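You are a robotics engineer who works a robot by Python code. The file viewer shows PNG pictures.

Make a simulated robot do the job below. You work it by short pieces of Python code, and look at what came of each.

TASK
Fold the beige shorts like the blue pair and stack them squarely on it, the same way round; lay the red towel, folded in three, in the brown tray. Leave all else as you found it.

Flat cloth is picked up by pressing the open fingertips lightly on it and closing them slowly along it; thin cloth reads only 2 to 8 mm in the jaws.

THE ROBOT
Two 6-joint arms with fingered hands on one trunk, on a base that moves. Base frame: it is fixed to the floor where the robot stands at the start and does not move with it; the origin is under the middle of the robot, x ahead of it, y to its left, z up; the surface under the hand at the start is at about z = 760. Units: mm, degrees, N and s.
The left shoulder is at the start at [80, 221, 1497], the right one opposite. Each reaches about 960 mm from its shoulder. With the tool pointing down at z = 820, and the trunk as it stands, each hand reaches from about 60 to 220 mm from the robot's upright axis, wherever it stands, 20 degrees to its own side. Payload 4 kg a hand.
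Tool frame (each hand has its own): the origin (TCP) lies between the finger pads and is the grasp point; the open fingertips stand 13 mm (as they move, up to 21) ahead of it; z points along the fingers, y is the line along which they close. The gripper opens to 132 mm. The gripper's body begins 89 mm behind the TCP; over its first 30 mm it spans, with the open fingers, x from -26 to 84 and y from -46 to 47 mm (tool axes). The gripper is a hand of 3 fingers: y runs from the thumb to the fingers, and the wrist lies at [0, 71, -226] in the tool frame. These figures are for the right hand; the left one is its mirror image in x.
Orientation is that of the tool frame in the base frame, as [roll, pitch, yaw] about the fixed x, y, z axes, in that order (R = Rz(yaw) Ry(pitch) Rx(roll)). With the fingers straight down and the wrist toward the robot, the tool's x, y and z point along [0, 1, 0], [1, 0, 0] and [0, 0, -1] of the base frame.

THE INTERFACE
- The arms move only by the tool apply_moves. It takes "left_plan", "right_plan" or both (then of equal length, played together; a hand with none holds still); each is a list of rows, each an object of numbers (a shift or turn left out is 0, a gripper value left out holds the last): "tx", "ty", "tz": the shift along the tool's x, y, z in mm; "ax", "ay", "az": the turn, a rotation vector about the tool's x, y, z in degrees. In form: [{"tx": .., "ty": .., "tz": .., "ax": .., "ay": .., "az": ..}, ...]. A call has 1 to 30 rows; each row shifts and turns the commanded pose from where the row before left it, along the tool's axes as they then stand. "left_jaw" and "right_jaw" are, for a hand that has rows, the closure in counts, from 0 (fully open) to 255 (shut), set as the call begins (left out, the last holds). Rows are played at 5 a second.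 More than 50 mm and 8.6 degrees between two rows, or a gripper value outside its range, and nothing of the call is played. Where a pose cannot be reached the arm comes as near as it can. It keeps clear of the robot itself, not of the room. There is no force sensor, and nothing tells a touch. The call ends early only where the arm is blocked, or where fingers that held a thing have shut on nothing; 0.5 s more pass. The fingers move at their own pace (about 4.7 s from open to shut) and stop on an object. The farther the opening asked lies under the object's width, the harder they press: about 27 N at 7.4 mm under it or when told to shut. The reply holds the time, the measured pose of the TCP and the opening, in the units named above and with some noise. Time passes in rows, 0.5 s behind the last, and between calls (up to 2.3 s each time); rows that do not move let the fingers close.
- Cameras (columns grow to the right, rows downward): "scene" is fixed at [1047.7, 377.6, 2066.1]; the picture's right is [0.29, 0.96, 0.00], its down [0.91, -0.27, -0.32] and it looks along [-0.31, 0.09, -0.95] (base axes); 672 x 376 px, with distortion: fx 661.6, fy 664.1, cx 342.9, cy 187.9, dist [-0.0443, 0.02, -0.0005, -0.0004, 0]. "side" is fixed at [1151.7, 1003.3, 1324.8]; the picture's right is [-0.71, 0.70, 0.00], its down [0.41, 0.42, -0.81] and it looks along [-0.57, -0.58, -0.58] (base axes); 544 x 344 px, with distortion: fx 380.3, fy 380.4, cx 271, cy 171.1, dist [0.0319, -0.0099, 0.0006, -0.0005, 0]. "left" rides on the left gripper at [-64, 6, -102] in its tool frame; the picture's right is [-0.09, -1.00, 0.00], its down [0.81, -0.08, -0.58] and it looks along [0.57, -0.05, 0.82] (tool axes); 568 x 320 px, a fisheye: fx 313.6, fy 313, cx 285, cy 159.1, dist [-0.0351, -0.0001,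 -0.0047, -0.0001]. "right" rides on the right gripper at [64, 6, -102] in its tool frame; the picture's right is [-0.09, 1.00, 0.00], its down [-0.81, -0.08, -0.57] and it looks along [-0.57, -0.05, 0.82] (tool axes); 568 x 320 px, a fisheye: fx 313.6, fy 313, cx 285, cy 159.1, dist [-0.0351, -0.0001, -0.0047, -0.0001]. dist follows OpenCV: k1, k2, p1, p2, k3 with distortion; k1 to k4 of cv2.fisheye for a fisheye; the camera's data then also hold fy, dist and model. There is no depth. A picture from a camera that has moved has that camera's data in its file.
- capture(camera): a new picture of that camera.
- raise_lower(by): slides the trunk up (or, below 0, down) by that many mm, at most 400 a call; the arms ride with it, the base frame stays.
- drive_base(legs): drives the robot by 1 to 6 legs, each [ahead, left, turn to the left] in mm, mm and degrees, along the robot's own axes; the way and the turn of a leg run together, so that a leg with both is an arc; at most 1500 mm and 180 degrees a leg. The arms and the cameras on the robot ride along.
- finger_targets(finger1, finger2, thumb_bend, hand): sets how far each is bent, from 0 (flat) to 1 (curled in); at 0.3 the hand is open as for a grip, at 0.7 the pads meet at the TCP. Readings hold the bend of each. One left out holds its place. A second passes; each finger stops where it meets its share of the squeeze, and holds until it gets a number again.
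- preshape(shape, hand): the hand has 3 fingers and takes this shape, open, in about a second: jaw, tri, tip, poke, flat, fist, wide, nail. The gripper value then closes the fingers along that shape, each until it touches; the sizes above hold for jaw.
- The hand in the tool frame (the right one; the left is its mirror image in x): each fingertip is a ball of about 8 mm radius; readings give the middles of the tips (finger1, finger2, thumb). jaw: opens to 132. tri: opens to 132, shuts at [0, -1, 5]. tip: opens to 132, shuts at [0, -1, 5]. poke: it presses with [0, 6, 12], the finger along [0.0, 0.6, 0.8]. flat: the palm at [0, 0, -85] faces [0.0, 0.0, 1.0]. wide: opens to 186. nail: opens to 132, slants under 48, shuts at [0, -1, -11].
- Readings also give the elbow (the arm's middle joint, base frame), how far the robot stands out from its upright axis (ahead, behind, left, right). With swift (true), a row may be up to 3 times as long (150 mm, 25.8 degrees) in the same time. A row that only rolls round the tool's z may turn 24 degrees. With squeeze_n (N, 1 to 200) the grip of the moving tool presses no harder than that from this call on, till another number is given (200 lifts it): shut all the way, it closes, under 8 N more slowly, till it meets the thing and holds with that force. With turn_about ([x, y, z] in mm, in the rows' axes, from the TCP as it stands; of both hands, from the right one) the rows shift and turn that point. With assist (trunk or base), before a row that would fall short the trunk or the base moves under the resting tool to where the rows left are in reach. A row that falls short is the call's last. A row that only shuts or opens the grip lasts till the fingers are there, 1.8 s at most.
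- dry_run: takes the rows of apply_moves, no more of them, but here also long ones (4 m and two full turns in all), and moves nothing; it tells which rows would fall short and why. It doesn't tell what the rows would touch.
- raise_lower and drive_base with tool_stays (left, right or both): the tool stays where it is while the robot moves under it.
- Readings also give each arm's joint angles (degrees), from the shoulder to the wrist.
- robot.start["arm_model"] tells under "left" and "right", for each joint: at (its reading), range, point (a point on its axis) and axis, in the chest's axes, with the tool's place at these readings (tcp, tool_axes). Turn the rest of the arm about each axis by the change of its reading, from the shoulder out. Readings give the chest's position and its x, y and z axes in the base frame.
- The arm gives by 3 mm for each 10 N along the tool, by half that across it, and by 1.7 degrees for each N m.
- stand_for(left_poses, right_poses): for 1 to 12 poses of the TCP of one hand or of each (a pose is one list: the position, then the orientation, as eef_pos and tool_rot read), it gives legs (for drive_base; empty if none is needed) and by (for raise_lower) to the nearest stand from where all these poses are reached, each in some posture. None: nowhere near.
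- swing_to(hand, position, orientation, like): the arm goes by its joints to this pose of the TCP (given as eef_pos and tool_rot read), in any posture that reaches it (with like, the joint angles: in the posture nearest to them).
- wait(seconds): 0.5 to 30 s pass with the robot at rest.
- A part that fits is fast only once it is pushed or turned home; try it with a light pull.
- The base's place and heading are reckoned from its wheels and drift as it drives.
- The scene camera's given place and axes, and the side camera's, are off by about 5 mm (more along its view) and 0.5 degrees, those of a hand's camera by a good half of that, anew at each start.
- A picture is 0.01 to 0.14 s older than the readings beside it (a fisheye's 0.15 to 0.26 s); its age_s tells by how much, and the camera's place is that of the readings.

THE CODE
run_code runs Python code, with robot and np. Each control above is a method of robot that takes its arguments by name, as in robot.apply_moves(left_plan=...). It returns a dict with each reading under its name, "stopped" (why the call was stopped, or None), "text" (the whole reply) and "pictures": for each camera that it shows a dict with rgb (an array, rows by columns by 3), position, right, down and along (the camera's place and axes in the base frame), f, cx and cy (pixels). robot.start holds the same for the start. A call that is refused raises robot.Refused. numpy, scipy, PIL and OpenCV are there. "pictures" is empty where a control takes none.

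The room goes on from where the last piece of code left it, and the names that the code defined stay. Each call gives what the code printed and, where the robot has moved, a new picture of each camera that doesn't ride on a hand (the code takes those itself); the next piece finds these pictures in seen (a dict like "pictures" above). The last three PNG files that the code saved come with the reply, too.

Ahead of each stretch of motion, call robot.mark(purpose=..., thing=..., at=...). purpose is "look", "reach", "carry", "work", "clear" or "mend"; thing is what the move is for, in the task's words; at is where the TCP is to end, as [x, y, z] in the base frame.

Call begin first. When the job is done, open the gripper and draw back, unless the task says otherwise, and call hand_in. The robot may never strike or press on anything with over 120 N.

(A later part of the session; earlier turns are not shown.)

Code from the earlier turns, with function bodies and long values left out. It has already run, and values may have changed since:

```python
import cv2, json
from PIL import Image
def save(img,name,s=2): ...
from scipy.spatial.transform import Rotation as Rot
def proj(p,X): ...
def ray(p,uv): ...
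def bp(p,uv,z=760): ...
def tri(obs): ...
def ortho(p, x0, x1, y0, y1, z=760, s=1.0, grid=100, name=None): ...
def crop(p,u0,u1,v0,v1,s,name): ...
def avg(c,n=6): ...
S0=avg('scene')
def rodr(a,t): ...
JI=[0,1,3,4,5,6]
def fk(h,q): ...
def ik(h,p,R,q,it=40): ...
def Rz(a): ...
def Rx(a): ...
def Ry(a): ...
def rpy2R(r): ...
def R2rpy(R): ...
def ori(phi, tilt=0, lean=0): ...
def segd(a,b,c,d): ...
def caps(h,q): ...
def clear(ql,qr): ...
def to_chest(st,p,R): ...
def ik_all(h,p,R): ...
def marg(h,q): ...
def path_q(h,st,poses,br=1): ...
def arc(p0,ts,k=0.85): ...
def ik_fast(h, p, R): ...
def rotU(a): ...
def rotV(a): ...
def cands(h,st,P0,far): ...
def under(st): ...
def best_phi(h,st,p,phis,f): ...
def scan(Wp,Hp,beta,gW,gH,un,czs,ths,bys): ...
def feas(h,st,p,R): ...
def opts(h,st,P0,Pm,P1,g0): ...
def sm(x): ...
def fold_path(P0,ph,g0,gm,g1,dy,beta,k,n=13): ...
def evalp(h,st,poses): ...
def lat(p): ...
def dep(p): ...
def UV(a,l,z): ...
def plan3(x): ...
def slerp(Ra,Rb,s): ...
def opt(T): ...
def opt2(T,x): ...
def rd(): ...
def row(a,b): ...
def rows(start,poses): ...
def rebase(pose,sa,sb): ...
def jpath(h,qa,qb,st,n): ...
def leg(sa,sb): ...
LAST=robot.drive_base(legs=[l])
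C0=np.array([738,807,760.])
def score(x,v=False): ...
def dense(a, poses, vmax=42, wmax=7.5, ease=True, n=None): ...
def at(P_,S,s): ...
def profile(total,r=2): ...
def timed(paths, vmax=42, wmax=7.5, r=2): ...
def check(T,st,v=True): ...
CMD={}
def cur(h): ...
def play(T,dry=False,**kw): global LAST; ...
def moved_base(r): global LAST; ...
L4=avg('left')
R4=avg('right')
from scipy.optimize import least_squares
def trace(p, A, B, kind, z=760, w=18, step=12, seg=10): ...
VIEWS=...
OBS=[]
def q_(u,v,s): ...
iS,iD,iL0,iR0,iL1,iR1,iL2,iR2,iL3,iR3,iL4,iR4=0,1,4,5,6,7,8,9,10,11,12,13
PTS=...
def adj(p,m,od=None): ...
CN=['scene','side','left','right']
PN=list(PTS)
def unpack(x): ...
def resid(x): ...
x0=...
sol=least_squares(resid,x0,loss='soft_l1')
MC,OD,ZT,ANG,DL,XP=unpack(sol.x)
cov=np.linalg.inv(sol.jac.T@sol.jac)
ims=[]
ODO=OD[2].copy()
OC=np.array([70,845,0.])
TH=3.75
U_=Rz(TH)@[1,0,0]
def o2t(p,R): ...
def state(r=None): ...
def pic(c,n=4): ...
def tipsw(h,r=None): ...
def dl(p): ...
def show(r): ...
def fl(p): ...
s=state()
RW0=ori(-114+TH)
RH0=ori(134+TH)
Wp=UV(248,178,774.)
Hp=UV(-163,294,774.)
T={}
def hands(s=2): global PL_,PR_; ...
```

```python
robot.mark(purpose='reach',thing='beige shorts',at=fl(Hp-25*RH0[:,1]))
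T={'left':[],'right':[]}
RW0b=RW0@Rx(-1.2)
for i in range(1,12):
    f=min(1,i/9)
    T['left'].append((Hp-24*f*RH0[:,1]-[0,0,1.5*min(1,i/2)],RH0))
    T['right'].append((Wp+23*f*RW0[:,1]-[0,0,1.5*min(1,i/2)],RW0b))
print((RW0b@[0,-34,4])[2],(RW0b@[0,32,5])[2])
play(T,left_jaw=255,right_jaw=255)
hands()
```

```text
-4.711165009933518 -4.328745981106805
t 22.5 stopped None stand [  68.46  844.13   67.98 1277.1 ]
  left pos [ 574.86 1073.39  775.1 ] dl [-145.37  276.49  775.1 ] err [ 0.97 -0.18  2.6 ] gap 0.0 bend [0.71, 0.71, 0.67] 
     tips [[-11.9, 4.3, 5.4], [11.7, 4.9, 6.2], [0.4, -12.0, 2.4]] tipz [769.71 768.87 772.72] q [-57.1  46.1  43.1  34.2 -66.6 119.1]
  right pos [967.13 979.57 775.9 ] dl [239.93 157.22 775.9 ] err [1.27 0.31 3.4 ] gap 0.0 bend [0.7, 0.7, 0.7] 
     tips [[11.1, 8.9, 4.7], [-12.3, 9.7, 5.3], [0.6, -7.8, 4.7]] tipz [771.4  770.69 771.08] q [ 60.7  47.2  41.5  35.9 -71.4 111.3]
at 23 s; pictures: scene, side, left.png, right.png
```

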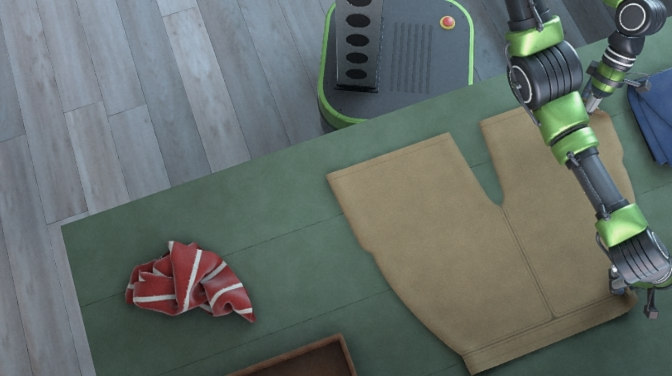

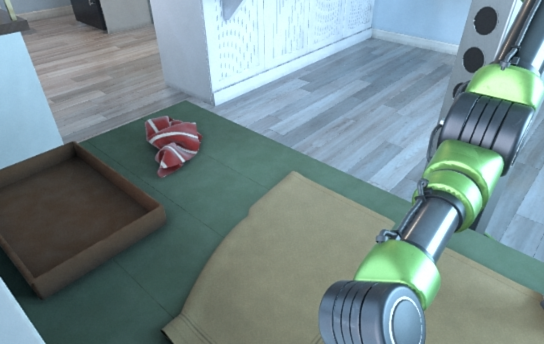

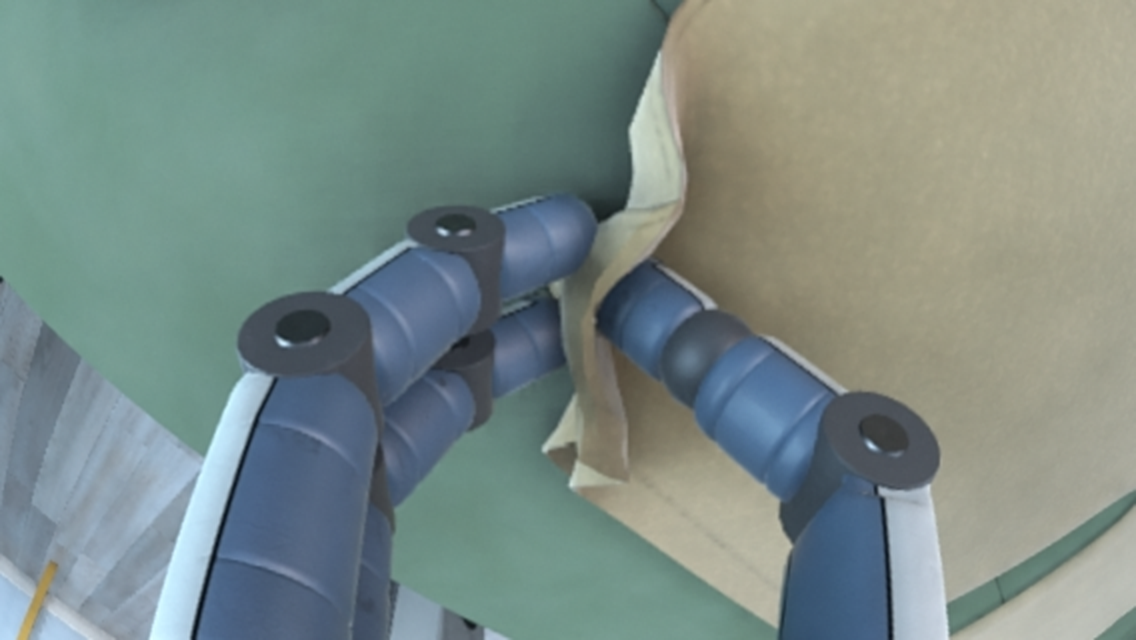

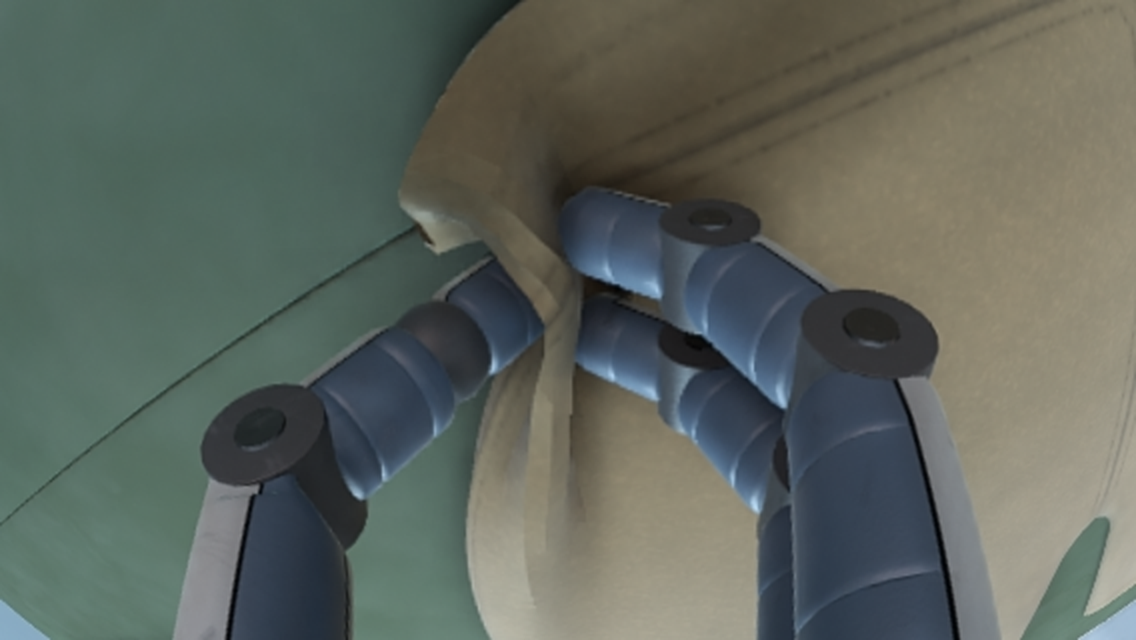

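```python
s=state();SA=s['st'];E0=UV(-279.5,0,0)
aW,rW,aH,rH=238.,156.,-143.,275.
def plan4(x):
    dW,rho,lW,lH,hW,hH,gWm,gHm,yW,yH,gW1,gH1,dyW,dyH,bW,bH=x
    Wa=UV(aW,lW,762+hW);Wb=UV(aW,lW-dW,762+hW);Rr=Rz(rho);Tf=lambda p:Wb+Rr@(p-Wa)
    Ha=UV(aH,lH,762+hH);Hb=Tf(Ha);b1=Tf(np.array([SA[0],SA[1],0.]));s1=(b1[0],b1[1],SA[2]+rho,SA[3])
    RWa=rotV(-gWm)@rotU(bW)@ori(-114+TH+yW);RHa=rotV(-gHm)@rotU(bH)@ori(134+TH+yH)
    RW1=rotV(-gW1)@rotU(25)@ori(-114+TH+dyW);RH1=rotV(-gH1)@rotU(25)@ori(134+TH+dyH)
    return [(SA,s['right'],s['left']),(SA,(Wa,RWa),(Ha,RHa)),(s1,(Wb,Rr@RWa),(Hb,Rr@RHa)),(s1,(UV(aW,-rW,790),RW1),(UV(aH,-rH,790),RH1))]
def score(x,v=False):
    K=plan4(x); mid=lambda a,b,f:(a[0],)+tuple((a[i][0]*(1-f)+b[i][0]*f+[0,0,15],slerp(a[i][1],b[i][1],f)) for i in (1,2))
    sc=[]
    for st,w,hh in [K[1],mid(K[2],K[3],.35),mid(K[2],K[3],.7),K[3]]:
        a,La=ik_all('right',*to_chest(st,*w));b,Lb=ik_all('left',*to_chest(st,*hh))
        if not a or not b: sc.append(-100-max(La,Lb)+720);continue
        c=clear(b[1],a[1]);m=min(marg('right',a[1]),marg('left',b[1]))
        sc.append(min(c,m*4,(721-max(La,Lb))*2,45))
        if v: print(round(c),a[1],round(La),b[1],round(Lb))
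    pen=0
    for k in K[1:3]:
        for P_,r_ in ((k[1][0],rW),(k[2][0],rH)):
            pen+=max(0,np.hypot(lat(P_),P_[2]-775)-0.93*r_)
    if v: print(np.array(K[3][0]),under(K[3][0]),[dl(k[i][0]) for k in K[1:3] for i in (1,2)])
    return min(sc)+0.02*np.mean(sc)-max(0,under(K[3][0])+20)*2-pen*2+0.15*x[5]+0.15*x[4]-0.1*abs(x[8]+x[1]/2)-0.1*abs(x[9]+x[1]/2)-0.1*abs(x[12])-0.1*abs(x[13])-0.3*x[1]
lo=np.array([80,10,20,60,70,130,0,0,-15,-15,0,0,-15,-15,0,0.]);hi=np.array([220,28,120,230,140,230,25,40,10,10,25,30,15,15,20,20.])
x4,b=opt2(40,np.array([190,20,75,222,97,146,0,40,0,0,0,30,15,15,10,10.]));print(b,x4);score(x4,True)
```

```text
74.18905511719302 [169.78  16.91  80.3  224.19 126.95 134.34   0.    40.     7.86   4.42   0.    30.    15.    14.14  20.     0.1 ]
132 [ 74.5   51.25  45.61  59.24 -92.03 103.11] 690 [-61.77  20.93  90.97  39.01 -47.34 116.34] 557
68 [ 77.06  47.47  48.78  60.89 -90.21 102.44] 684 [-72.55  19.71  90.64  20.58 -42.98 128.79] 559
45 [ 79.65  44.43  47.86  62.74 -86.96  98.79] 686 [-83.21  20.93  83.77   0.7  -38.59 143.79] 585
51 [ 81.88  43.32  41.64  64.97 -82.73  92.  ] 697 [-91.66  24.75  70.86 -18.31 -34.34 160.62] 628
[ 135.58  414.99   84.89 1277.1 ] -31.69509693789803 [array([238.  ,  80.3 , 888.95]), array([-143.  ,  224.19,  896.34]), array([238.  , -89.48, 888.95]), array([-168.38,  -62.62,  896.34])]
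at 23 s; pictures: none, as the robot has not moved
```

```python
def plan4(x):
    dW,rho,lW,lH,hW,hH,gWm,gHm,yW,yH,gW1,gH1,dyW,dyH,bW,bH=x
    Wa=UV(aW-4,lW,762+hW);Wb=UV(aW-4,lW-dW,762+hW);Rr=Rz(rho);Tf=lambda p:Wb+Rr@(p-Wa)
    Ha=UV(aH+14,lH,762+hH);Hb=Tf(Ha);b1=Tf(np.array([SA[0],SA[1],0.]));s1=(b1[0],b1[1],SA[2]+rho,SA[3])
    RWa=rotV(-gWm)@rotU(bW)@ori(-114+TH+yW);RHa=rotV(-gHm)@rotU(bH)@ori(134+TH+yH)
    RW1=rotV(-gW1)@rotU(25)@ori(-114+TH+dyW);RH1=rotV(-gH1)@rotU(25)@ori(134+TH+dyH)
    return [(SA,s['right'],s['left']),(SA,(Wa,RWa),(Ha,RHa)),(s1,(Wb,Rr@RWa),(Hb,Rr@RHa)),(s1,(UV(aW,-rW,790),RW1),(UV(aH,-rH,790),RH1))]
for x in ([180,19,80,195,120,180,0,30,-5,-5,0,25,12,12,15,5],[190,20,85,190,115,185,0,30,-5,-5,0,25,12,12,15,5],[190,20,85,175,115,195,0,25,-5,-5,0,25,12,12,15,10]):
    print(x,round(score(np.array(x,float),True)))
```

```text
46 [ 72.81  46.02  56.55  51.15 -86.39 117.52] 668 [-66.23  32.1   87.58  26.61 -65.04 123.45] 571
-2 [ 75.63  43.15  57.57  55.21 -84.93 113.78] 665 [-73.86  28.1   87.61  16.68 -58.87 128.76] 570
-10 [ 78.49  40.8   54.9   59.74 -82.34 107.27] 671 [-81.7   25.44  82.63   5.61 -50.34 136.15] 589
26 [ 80.94  40.17  47.43  64.41 -79.2   98.04] 687 [-88.35  25.27  72.54  -6.23 -40.84 146.37] 623
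[ 148.03  375.38   86.98 1277.1 ] -27.476416823358704 [array([234.,  80., 882.]), array([-129.,  195.,  942.]), array([ 234., -100.,  882.]), array([-146.66, -109.45,  942.  ])]
[180, 19, 80, 195, 120, 180, 0, 30, -5, -5, 0, 25, 12, 12, 15, 5] 22
39 [ 72.36  45.75  56.23  51.07 -85.67 117.32] 668 [-66.75  32.44  87.89  26.03 -65.43 124.22] 569
-3 [ 75.01  42.69  57.87  54.98 -84.04 114.18] 664 [-73.47  28.24  87.94  17.31 -59.5  128.17] 569
-10 [ 77.69  40.06  55.99  59.43 -81.22 108.31] 669 [-80.41  25.04  83.51   7.72 -51.01 133.79] 586
26 [ 79.98  38.96  49.61  64.13 -77.85  99.79] 683 [-86.37  24.08  74.4   -2.39 -41.28 141.83] 617
[ 156.56  351.38   87.98 1277.1 ] -23.318538482117503 [array([234.,  85., 877.]), array([-129.,  190.,  947.]), array([ 234., -105.,  877.]), array([-143.02, -130.49,  947.  ])]
[190, 20, 85, 190, 115, 185, 0, 30, -5, -5, 0, 25, 12, 12, 15, 5] 22
1 [ 72.36  45.75  56.23  51.07 -85.67 117.32] 668 [-70.24  36.61  84.99  17.5  -70.48 129.72] 580
-31 [ 75.01  42.69  57.87  54.98 -84.04 114.18] 664 [-75.67  31.15  85.84  11.73 -63.26 132.12] 577
-22 [ 77.69  40.06  55.99  59.43 -81.22 108.31] 669 [-81.36  26.46  82.46   5.13 -53.01 135.85] 590
26 [ 79.98  38.96  49.61  64.13 -77.85  99.79] 683 [-86.37  24.08  74.4   -2.39 -41.28 141.83] 617
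[ 156.56  351.38   87.98 1277.1 ] -23.318538482117503 [array([234.,  85., 877.]), array([-129.,  175.,  957.]), array([ 234., -105.,  877.]), array([-137.89, -144.58,  957.  ])]
[190, 20, 85, 175, 115, 195, 0, 25, -5, -5, 0, 25, 12, 12, 15, 10] 3
at 23 s; pictures: none, as the robot has not moved
```

```python
x4=np.array([180,19,80,200,122,165,0,38,3,0,0,30,14,14,18,0.]);score(x4,True);K=plan4(x4)
def bez(a,c,b,n=30,Rf=None):
    o=[]
    for t in np.linspace(0,1,n+1):
        p=(1-t)**2*a[0]+2*t*(1-t)*np.array(c)+t*t*b[0];o.append((p,slerp(a[1],b[1],Rf(t) if Rf else t)))
    return o
paths={}
for h,b in (('right',K[1][1]),('left',K[1][2])):
    a=cur(h);c=a[0]+(b[0]-a[0])*np.array([.15,.15,.5]);paths[h]=bez(a,c,b,Rf=lambda t:t**1.5)
T=timed(paths,16,4.5);check(T,SA)
robot.mark(purpose='work',thing='beige shorts',at=fl(K[3][2][0]))
play(T);hands()
```

```text
88 [ 73.94  48.44  51.05  56.38 -90.01 108.89] 680 [-64.04  25.98  89.95  35.49 -53.43 118.69] 561
38 [ 76.39  45.03  53.42  58.76 -87.9  107.39] 675 [-72.61  22.98  90.    21.77 -48.15 126.61] 561
26 [ 78.87  42.1   52.18  61.5  -84.46 103.11] 677 [-81.38  21.58  84.71   6.36 -41.37 137.21] 581
49 [ 80.99  40.81  46.24  64.67 -80.28  95.96] 689 [-88.7   22.58  74.23 -10.05 -34.3  151.23] 618
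[ 148.03  375.38   86.98 1277.1 ] -27.476416823358704 [array([234.,  80., 884.]), array([-129.,  200.,  927.]), array([ 234., -100.,  884.]), array([-148.29, -104.72,  927.  ])]
right 13 rows; Lmax 701 margin 25.0 max dq [1.54 0.53 2.61 2.48 2.15 0.55] zmin 776.3 end [ 73.94  48.44  51.05  56.38 -90.01 108.89]
left 13 rows; Lmax 695 margin 41.1 max dq [0.99 2.15 6.13 0.35 3.21 1.34] zmin 777.8 end [-64.04  25.98  89.95  35.49 -53.43 118.69]
clear [113, 111, 109, 107, 106, 104, 102, 99, 96, 93, 90, 88, 88]
t 25.8 stopped None stand [  68.56  844.14   67.98 1277.1 ]
  left pos [595.63 997.5  926.4 ] dl [-129.6  199.4  926.4] err [-0.56 -0.64 -0.6 ] gap 0.2 bend [0.71, 0.71, 0.68] 
     tips [[-11.9, 3.6, 5.4], [12.1, 4.0, 4.8], [0.3, -8.5, 2.6]] tipz [925.88 915.55 927.81] q [-64.   25.6  91.1  34.9 -54.1 119.1]
  right pos [965.92 901.86 883.5 ] dl [233.64  79.75 883.5 ] err [-0.34 -0.28 -0.5 ] gap 0.0 bend [0.7, 0.7, 0.7] 
     tips [[11.1, 8.9, 4.7], [-12.3, 9.7, 5.3], [-0.4, -7.4, 5.0]] tipz [875.23 877.04 880.91] q [ 73.9  47.6  53.5  56.6 -90.7 110.1]
at 26 s; pictures: scene, side, left.png, right.png
```

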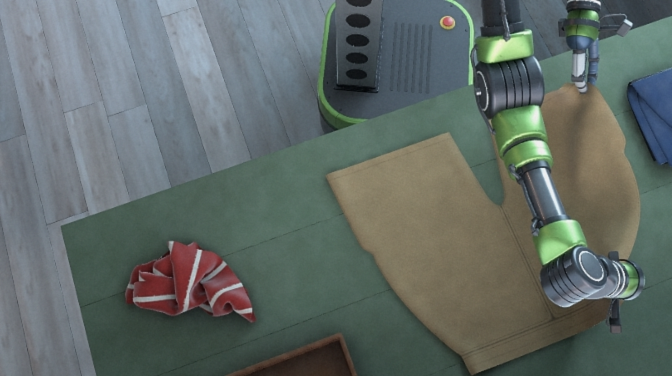

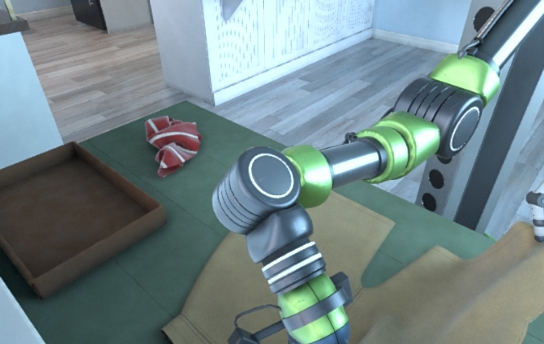

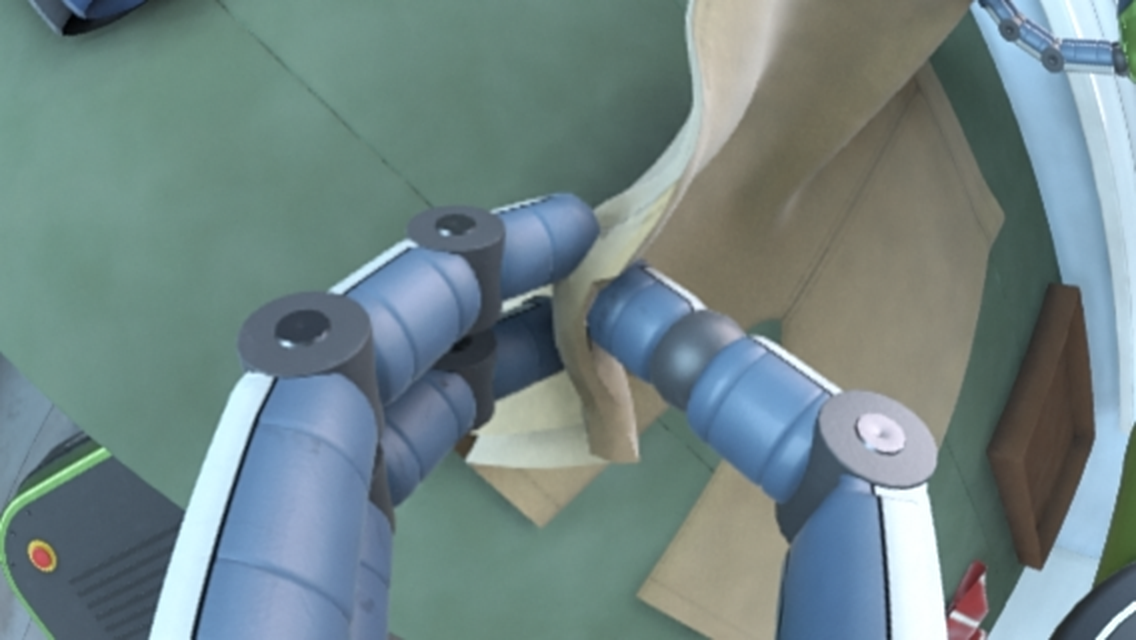

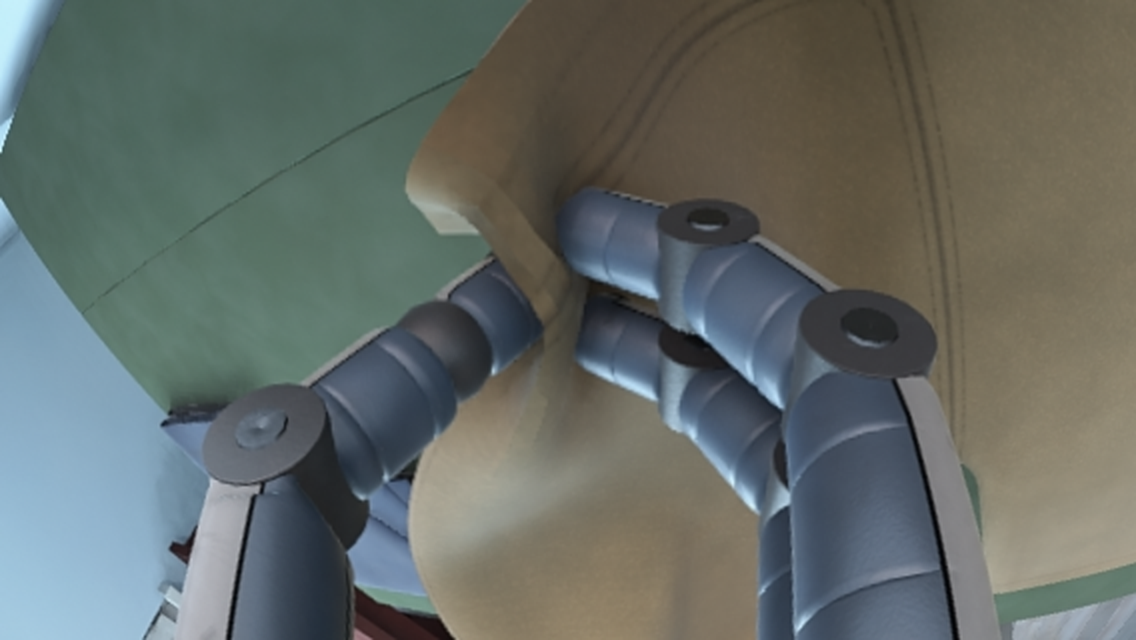

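```python
Sa=pic('scene');Da=pic('side')
crop(Sa,400,672,30,376,4,'c.png');crop(Da,250,544,120,344,4,'d.png')
print(dl(bp(PL_,q_(543,527,2),765)),dl(bp(PL_,q_(638,597,2),765)),dl(bp(PL_,q_(775,320,2),765)))
```

```text
[-185.92   52.41  765.  ] [-191.39  -38.2   765.  ] [ -5.64   3.17 765.  ]
at 26 s; pictures: c.png, d.png
```

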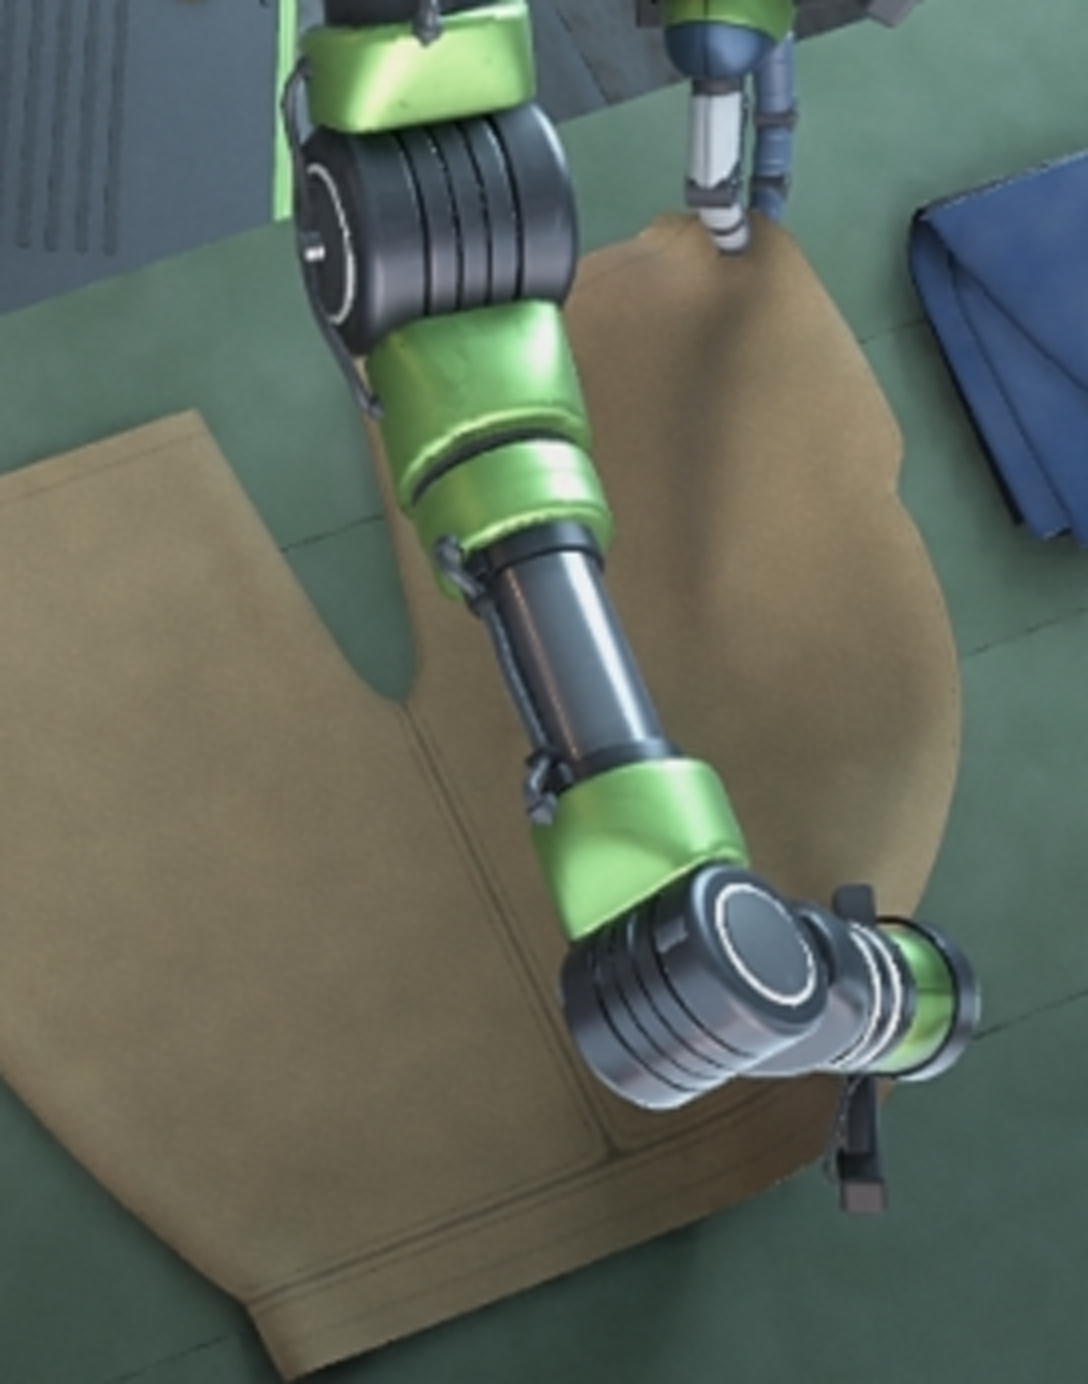

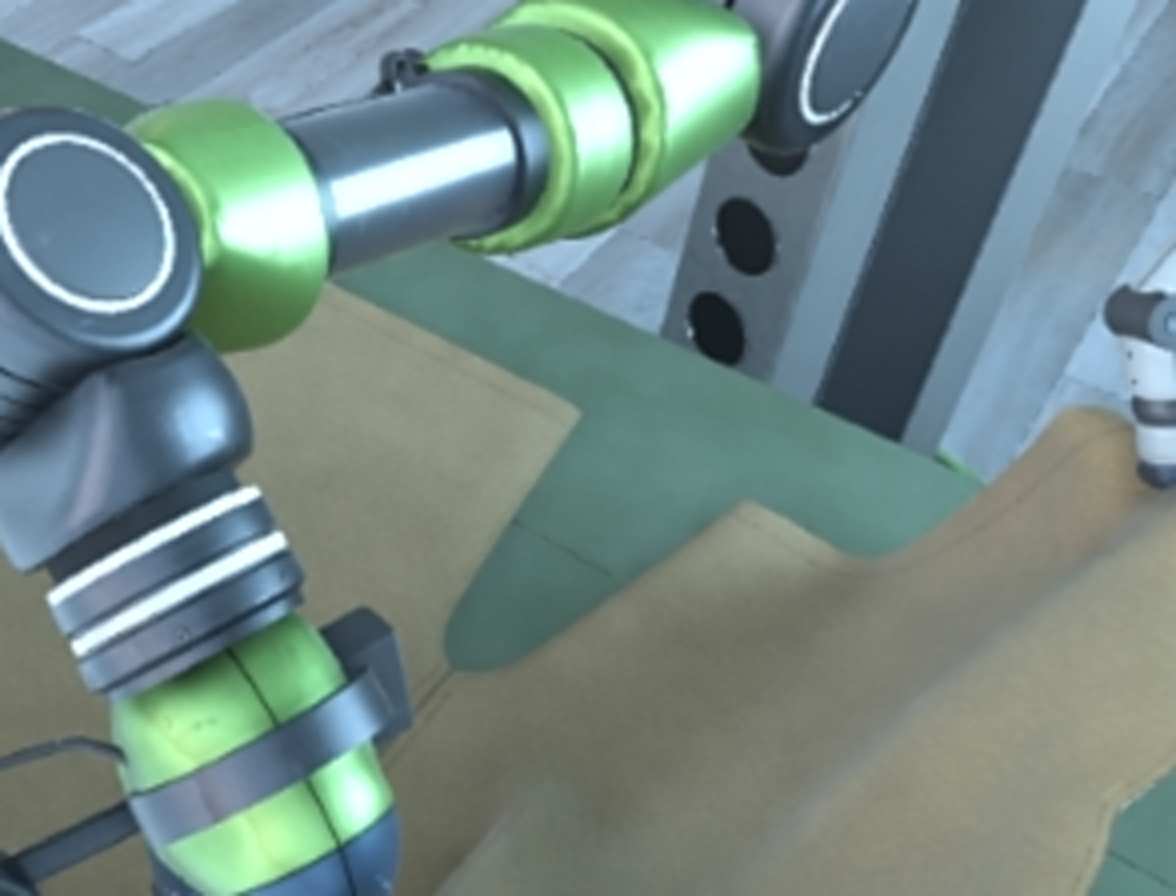

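```python
l=leg(state()['st'],K[2][0]);print(l)
moved_base(robot.drive_base(legs=[l]))
hands();Sa=pic('scene');crop(Sa,300,672,30,376,3.5,'c.png')
```

```text
[-442.4, -180.0, 19.0]
t 29.2 stopped None stand [ 152.09  379.56   86.38 1277.1 ]
  left pos [600.82 693.14 926.2 ] dl [-144.33 -104.65  926.2 ] err [-0.34 -0.78 -0.6 ] gap 0.0 bend [0.71, 0.71, 0.68] 
     tips [[-11.9, 3.6, 5.4], [12.1, 4.0, 4.8], [0.3, -8.5, 2.6]] tipz [925.7  915.34 927.63] q [-64.   25.7  91.   34.9 -54.  119.1]
  right pos [982.38 718.91 883.2 ] dl [ 238.1  -103.88  883.2 ] err [-0.24 -0.37 -0.5 ] gap 0.0 bend [0.7, 0.7, 0.7] 
     tips [[11.1, 8.9, 4.7], [-12.3, 9.7, 5.3], [-0.4, -7.4, 5.0]] tipz [874.93 876.74 880.61] q [ 73.9  47.8  53.2  56.6 -90.7 110. ]
at 30 s; pictures: scene, side, left.png, right.png, c.png
```

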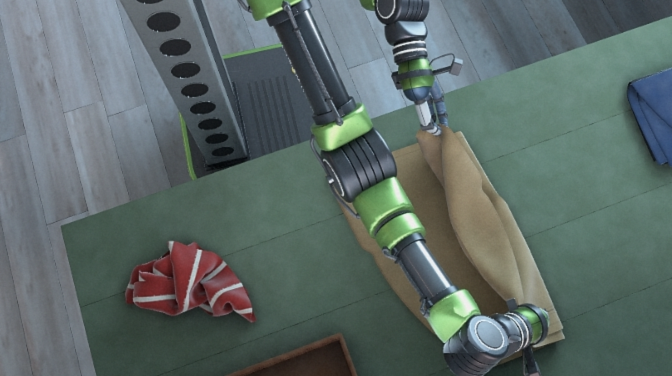

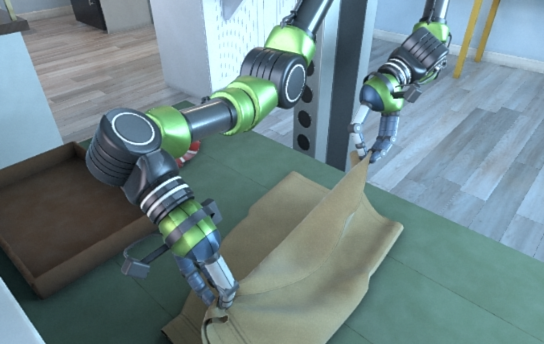

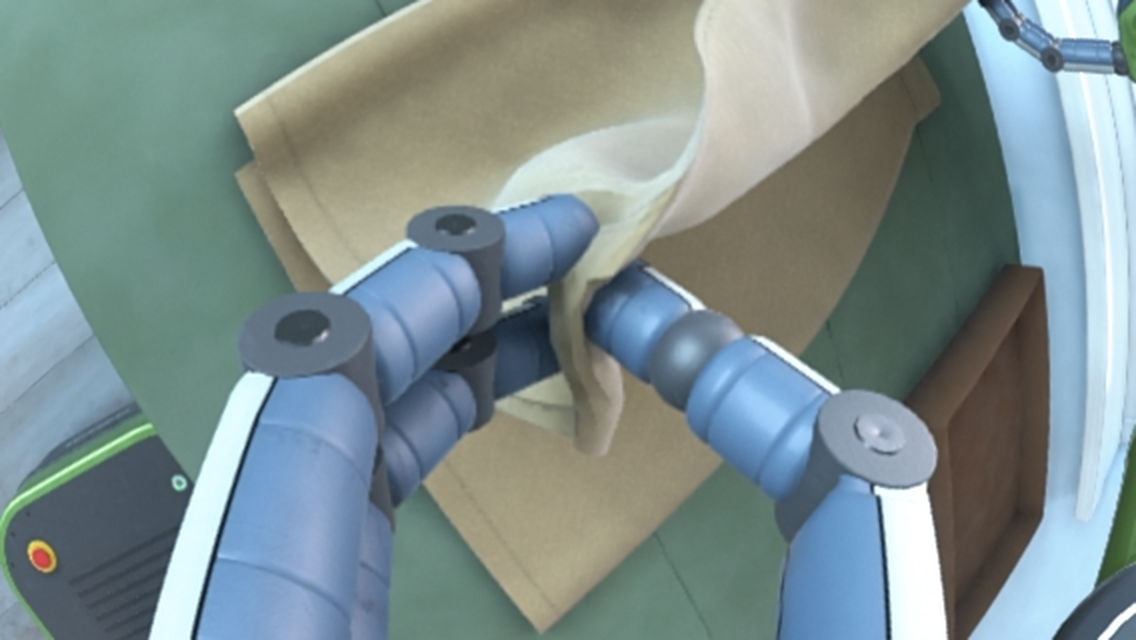

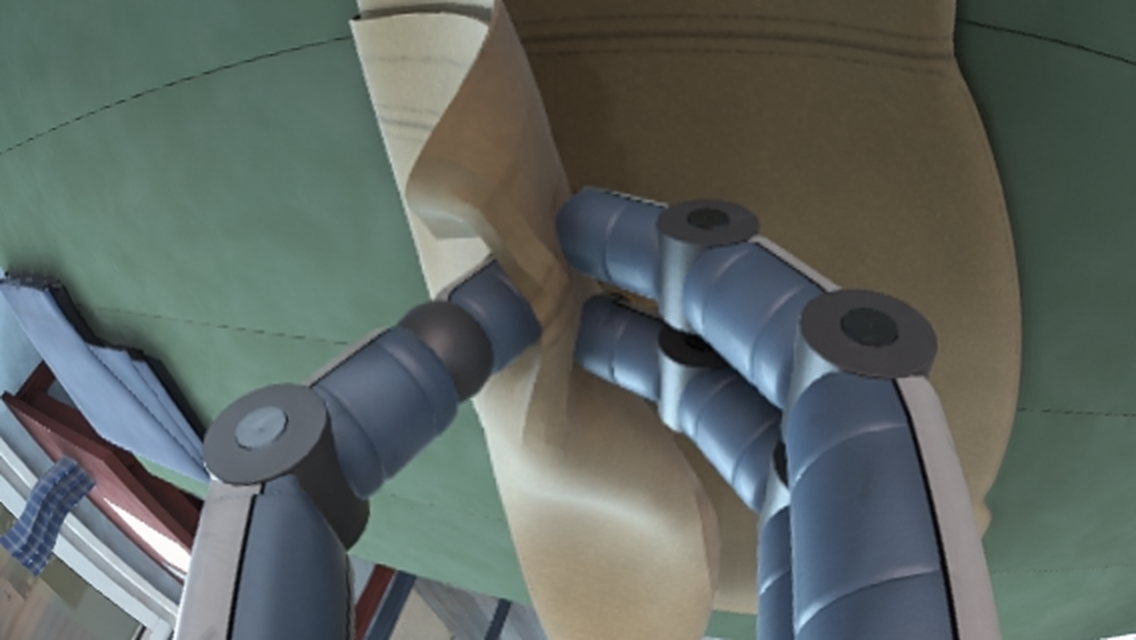

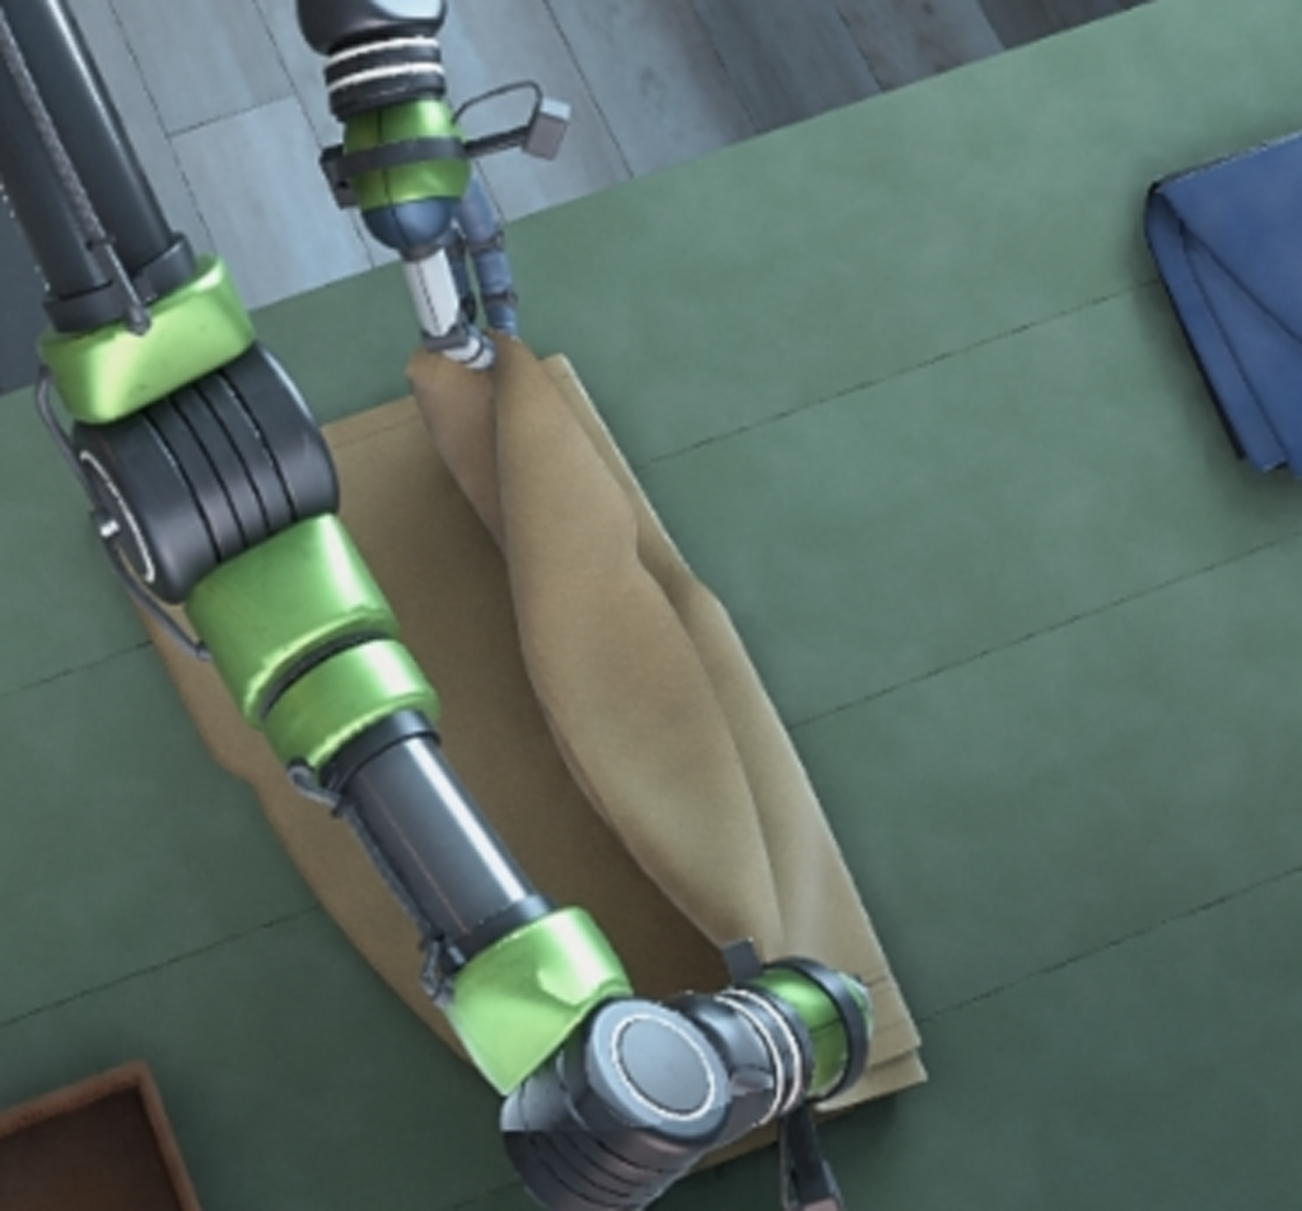

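```python
def localize(raws,pts,apply=True,w=14):
    # raws: [(cam, raw picture)], pts: [(index, pixel, true 3D point)]
    global ODO
    ob=[]
    for i,(c,p) in enumerate(raws):
        pa=adj(p,MC[c],ODO)
        for li,a in enumerate(DL):
            uv=trace(pa,UV(a,-850,760),UV(a,640,760),'edge' if li==0 else 'dark',z=ZT,w=w)
            if len(uv)>=4: ob.append((i,li,uv))
    def f(o):
        V=[adj(p,MC[c],o) for c,p in raws];r=[]
        for i,li,uv in ob:
            Y=bp(V[i],uv,ZT);dist=np.linalg.norm(Y-V[i]['position'],axis=1)
            r.append(((Y-C0)@U_-DL[li])/(0.3+dist/700)/np.sqrt(max(1,len(uv)/6)))
        for i,uv,X in pts: r.append((proj(V[i],X)-uv)/1.0)
        r.append((o-ODO)/[10,10,1.5]);return np.concatenate(r)
    so=least_squares(f,ODO,loss='soft_l1',f_scale=0.7)
    print('odo',ODO,'->',so.x,'n',[(i,li,len(uv)) for i,li,uv in ob],'rms',np.sqrt(np.mean(so.fun**2)),'pt res',so.fun[-3-2*len(pts):-3])
    if apply:
        old=ODO.copy();sa=state();ODO=so.x;sb=state()
        for h in list(CMD):
            dR=sb[h][1]@sa[h][1].T; CMD[h]=(sb[h][0]+dR@(CMD[h][0]-sa[h][0]),dR@CMD[h][1])
ZT=762.
XPD=dict(zip(PN,XP))
La=avg('left');Ra=avg('right')
localize([('left',La),('right',Ra)],[(0,q_(541,633,2),XPD['HR']),(0,q_(234,175,2),XPD['HiR']),(0,q_(1006,265,2),None)][:2])
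show(LAST);hands()
a=np.hstack([ortho(Sa,500,1100,430,900,z=768,s=1.2,grid=50),ortho(PL_,500,1100,430,900,z=768,s=1.2,grid=50),ortho(PR_,500,1100,430,900,z=768,s=1.2,grid=50)])
Image.fromarray(a).save('o1.png')
S0a=adj(S0,MC['scene'])
print('junction',dl(bp(S0a,q_(1153,888,2.5),772)),dl(bp(PR_,q_(953,52,2),772)))
```

```text
odo [-1.54 -0.97  0.58] -> [-3.78 -0.76  0.74] n [(0, 0, 10), (0, 1, 8), (0, 3, 4), (1, 0, 28), (1, 1, 8), (1, 2, 36), (1, 3, 37)] rms 1.4063762153177708 pt res [ 0.67  0.67  0.37 -1.08]
t 29.2 stopped None stand [ 151.09  379.99   86.54 1277.1 ]
  left pos [598.98 694.76 926.2 ] dl [-146.06 -102.9   926.2 ] err [-0.33 -0.78 -0.6 ] gap 0.0 bend [0.71, 0.71, 0.68] 
     tips [[-11.9, 3.6, 5.4], [12.1, 4.0, 4.8], [0.3, -8.5, 2.6]] tipz [925.7  915.34 927.63] q [-64.   25.7  91.   34.9 -54.  119.1]
  right pos [980.47 721.56 883.2 ] dl [ 236.36 -101.11  883.2 ] err [-0.24 -0.37 -0.5 ] gap 0.0 bend [0.7, 0.7, 0.7] 
     tips [[11.1, 8.9, 4.7], [-12.3, 9.7, 5.3], [-0.4, -7.4, 5.0]] tipz [874.93 876.74 880.61] q [ 73.9  47.8  53.2  56.6 -90.7 110. ]
junction [ 247.74 -199.46  772.  ] [ 252.02 -197.56  772.  ]
at 30 s; pictures: left.png, right.png, o1.png
```

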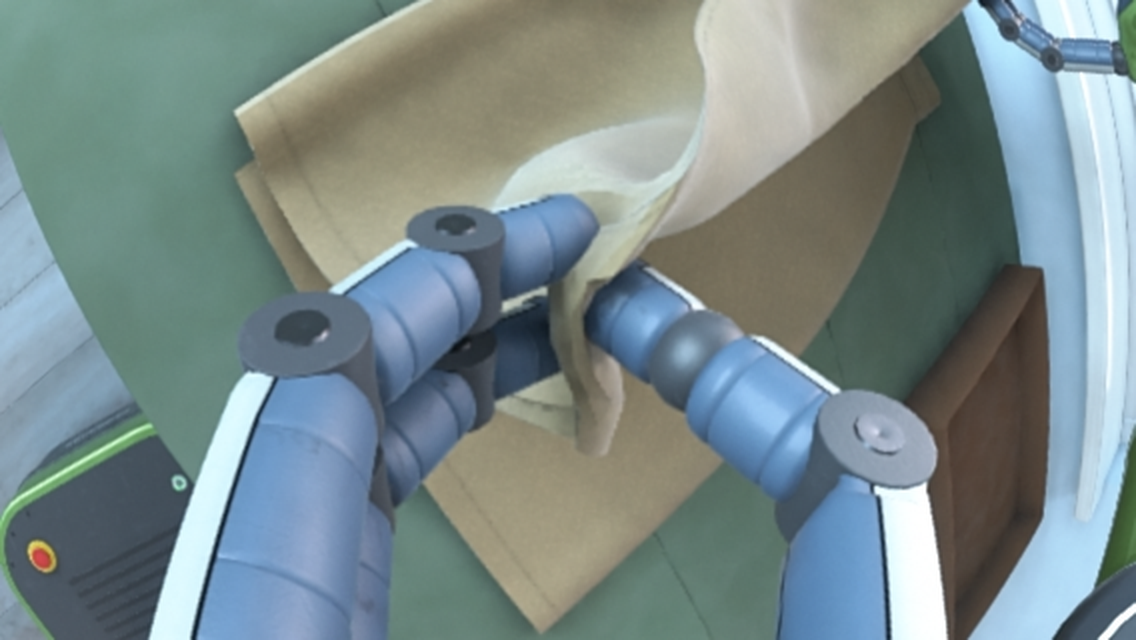

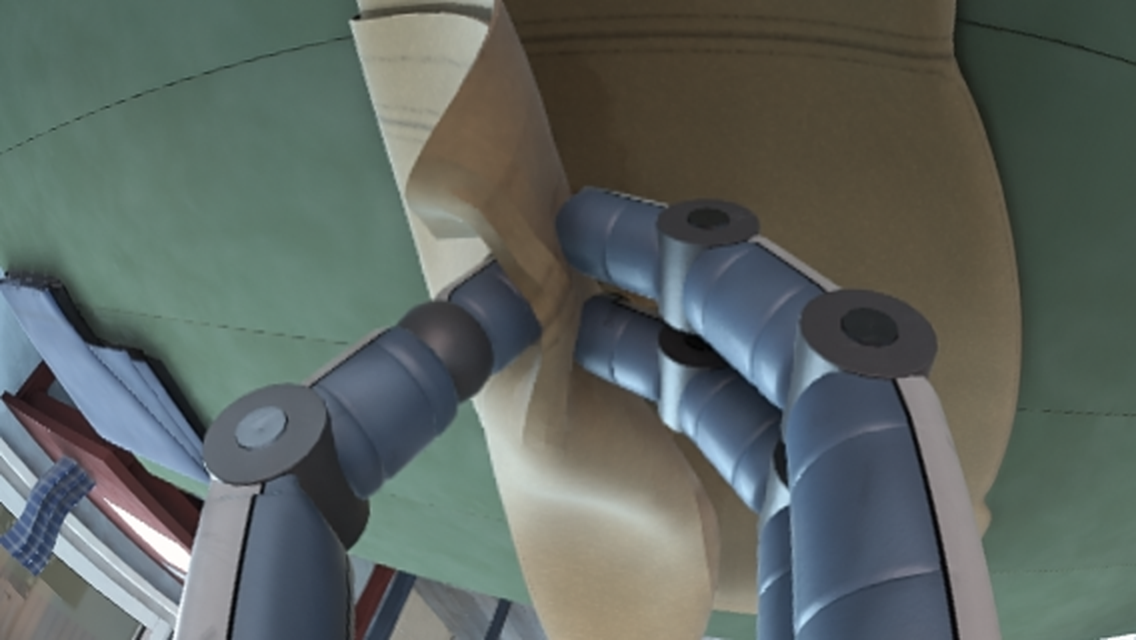

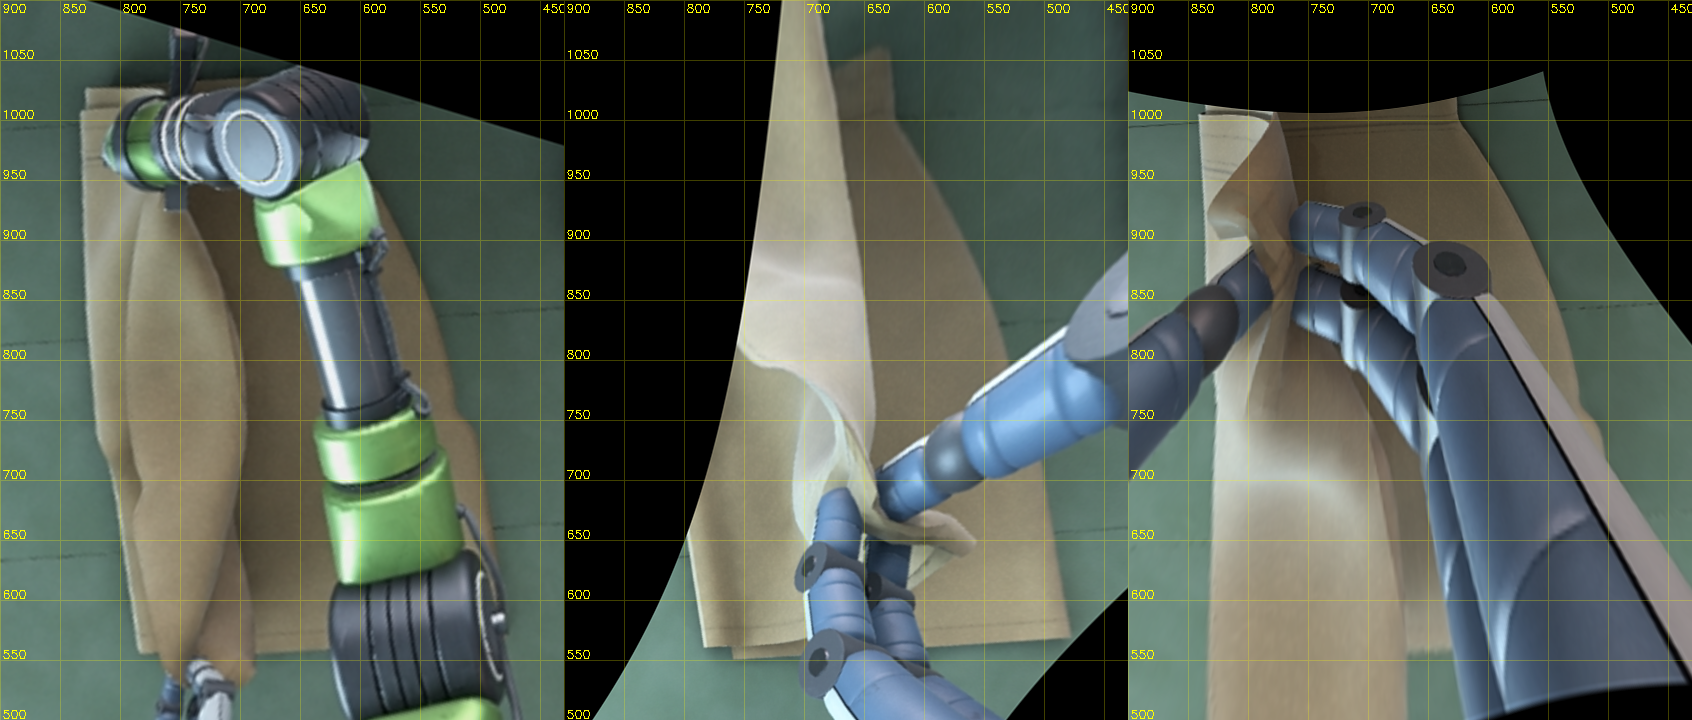

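```python
s=state();SB=s['st']
def lay(bW,bH,gH,yW,yH,v=False,lead=0.):
    RW1=rotU(bW)@ori(-114+TH+yW);RH1=rotV(-gH)@rotU(bH)@ori(134+TH+yH)
    W1=UV(241,-152,792);H1=UV(-146,-270,792)
    a=cur('right');pr=bez(a,a[0]+(W1-a[0])*[.5,.5,.3],(W1,RW1))
    a=cur('left');pl=bez(a,a[0]+(H1-a[0])*[.5,.5,.5],(H1,RH1),Rf=lambda t:t**2)
    T=timed({'right':pr,'left':pl},17,4.5);check(T,SB)
    print('ytool z',RW1[2,1],RH1[2,1],'ztool',RW1[:,2],RH1[:,2]);return T
T=lay(32,35,25,14,12);T=lay(32,30,30,16,16);T=lay(35,40,30,16,16)
```

```text
right 15 rows; Lmax 697 margin 24.7 max dq [0.67 0.78 2.02 1.41 0.75 2.2 ] zmin 792.0 end [ 82.29  41.48  41.86  72.23 -81.03  91.44]
left 15 rows; Lmax 631 margin 14.8 max dq [2.63 1.4  3.8  7.43 1.63 5.3 ] zmin 792.0 end [-91.97  25.86  69.89 -24.3  -41.85 157.2 ]
clear [87, 83, 76, 68, 61, 53, 46, 41, 37, 35, 36, 37, 34, 33, 34]
ytool z -0.5218685998873851 -0.05967737349413015 ztool [-0.03  0.53 -0.85] [ 0.31  0.59 -0.74]
right 15 rows; Lmax 699 margin 24.7 max dq [0.67 0.75 2.21 1.4  0.66 2.39] zmin 792.0 end [ 82.33  42.24  40.44  72.33 -82.14  89.26]
left 15 rows; Lmax 619 margin 10.0 max dq [2.52 1.06 2.95 8.08 1.92 6.66] zmin 792.0 end [-90.69  22.21  73.97 -23.15 -34.94 161.98]
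clear [87, 83, 76, 70, 63, 58, 53, 49, 47, 48, 51, 54, 56, 57, 57]
ytool z -0.5247621263811697 -0.21650635094610962 ztool [-0.03  0.53 -0.85] [ 0.4   0.53 -0.75]
right 15 rows; Lmax 704 margin 23.9 max dq [0.73 0.77 2.73 1.65 0.63 2.74] zmin 792.0 end [ 83.05  43.05  37.29  75.53 -82.61  86.67]
left 15 rows; Lmax 639 margin -3.7 max dq [ 2.91  1.53  4.55 10.78  2.14  8.71] zmin 792.0 end [-94.34  24.92  67.27 -43.39 -37.26 175.67]
clear [87, 83, 76, 69, 62, 55, 50, 47, 46, 50, 52, 53, 55, 60, 63]
ytool z -0.5679944299010226 -0.1546775022790096 ztool [-0.04  0.57 -0.82] [ 0.34  0.67 -0.66]
at 30 s; pictures: none, as the robot has not moved
```

```python
T=lay(32,35,27,14,12)
robot.mark(purpose='work',thing='beige shorts',at=fl(T['left'][-1][0]))
play(T)
hands();Sa=pic('scene');Da=pic('side');crop(Da,130,450,120,344,4,'c.png')
```

```text
right 15 rows; Lmax 697 margin 24.7 max dq [0.67 0.78 2.02 1.41 0.75 2.2 ] zmin 792.0 end [ 82.29  41.48  41.86  72.23 -81.03  91.44]
left 15 rows; Lmax 629 margin 13.2 max dq [2.66 1.27 3.67 7.87 1.69 5.74] zmin 792.0 end [-92.06  24.87  70.6  -25.8  -39.84 158.76]
clear [87, 83, 76, 69, 61, 54, 48, 43, 39, 39, 41, 42, 40, 40, 41]
ytool z -0.5218685998873851 -0.0905938626300358 ztool [-0.03  0.53 -0.85] [ 0.33  0.6  -0.73]
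t 33.1 stopped None stand [ 151.09  379.89   86.54 1277.1 ]
  left pos [609.73 527.59 791.1 ] dl [-146.27 -270.42  791.1 ] err [-0.24 -0.44 -0.9 ] gap 0.0 bend [0.71, 0.71, 0.68] 
     tips [[-11.9, 3.6, 5.4], [12.1, 4.0, 4.8], [0.3, -8.5, 2.6]] tipz [794.94 779.04 789.73] q [-92.3  25.2  70.6 -26.4 -40.4 158.9]
  right pos [987.62 670.85 791.7 ] dl [ 240.18 -152.18  791.7 ] err [-0.8  -0.24 -0.3 ] gap 0.0 bend [0.7, 0.7, 0.7] 
     tips [[11.8, 7.7, 5.6], [-12.3, 9.7, 5.3], [-0.4, -7.4, 5.0]] tipz [781.84 783.28 791.36] q [ 82.5  41.2  43.2  72.4 -81.5  92.2]
at 33 s; pictures: scene, side, left.png, right.png, c.png
```

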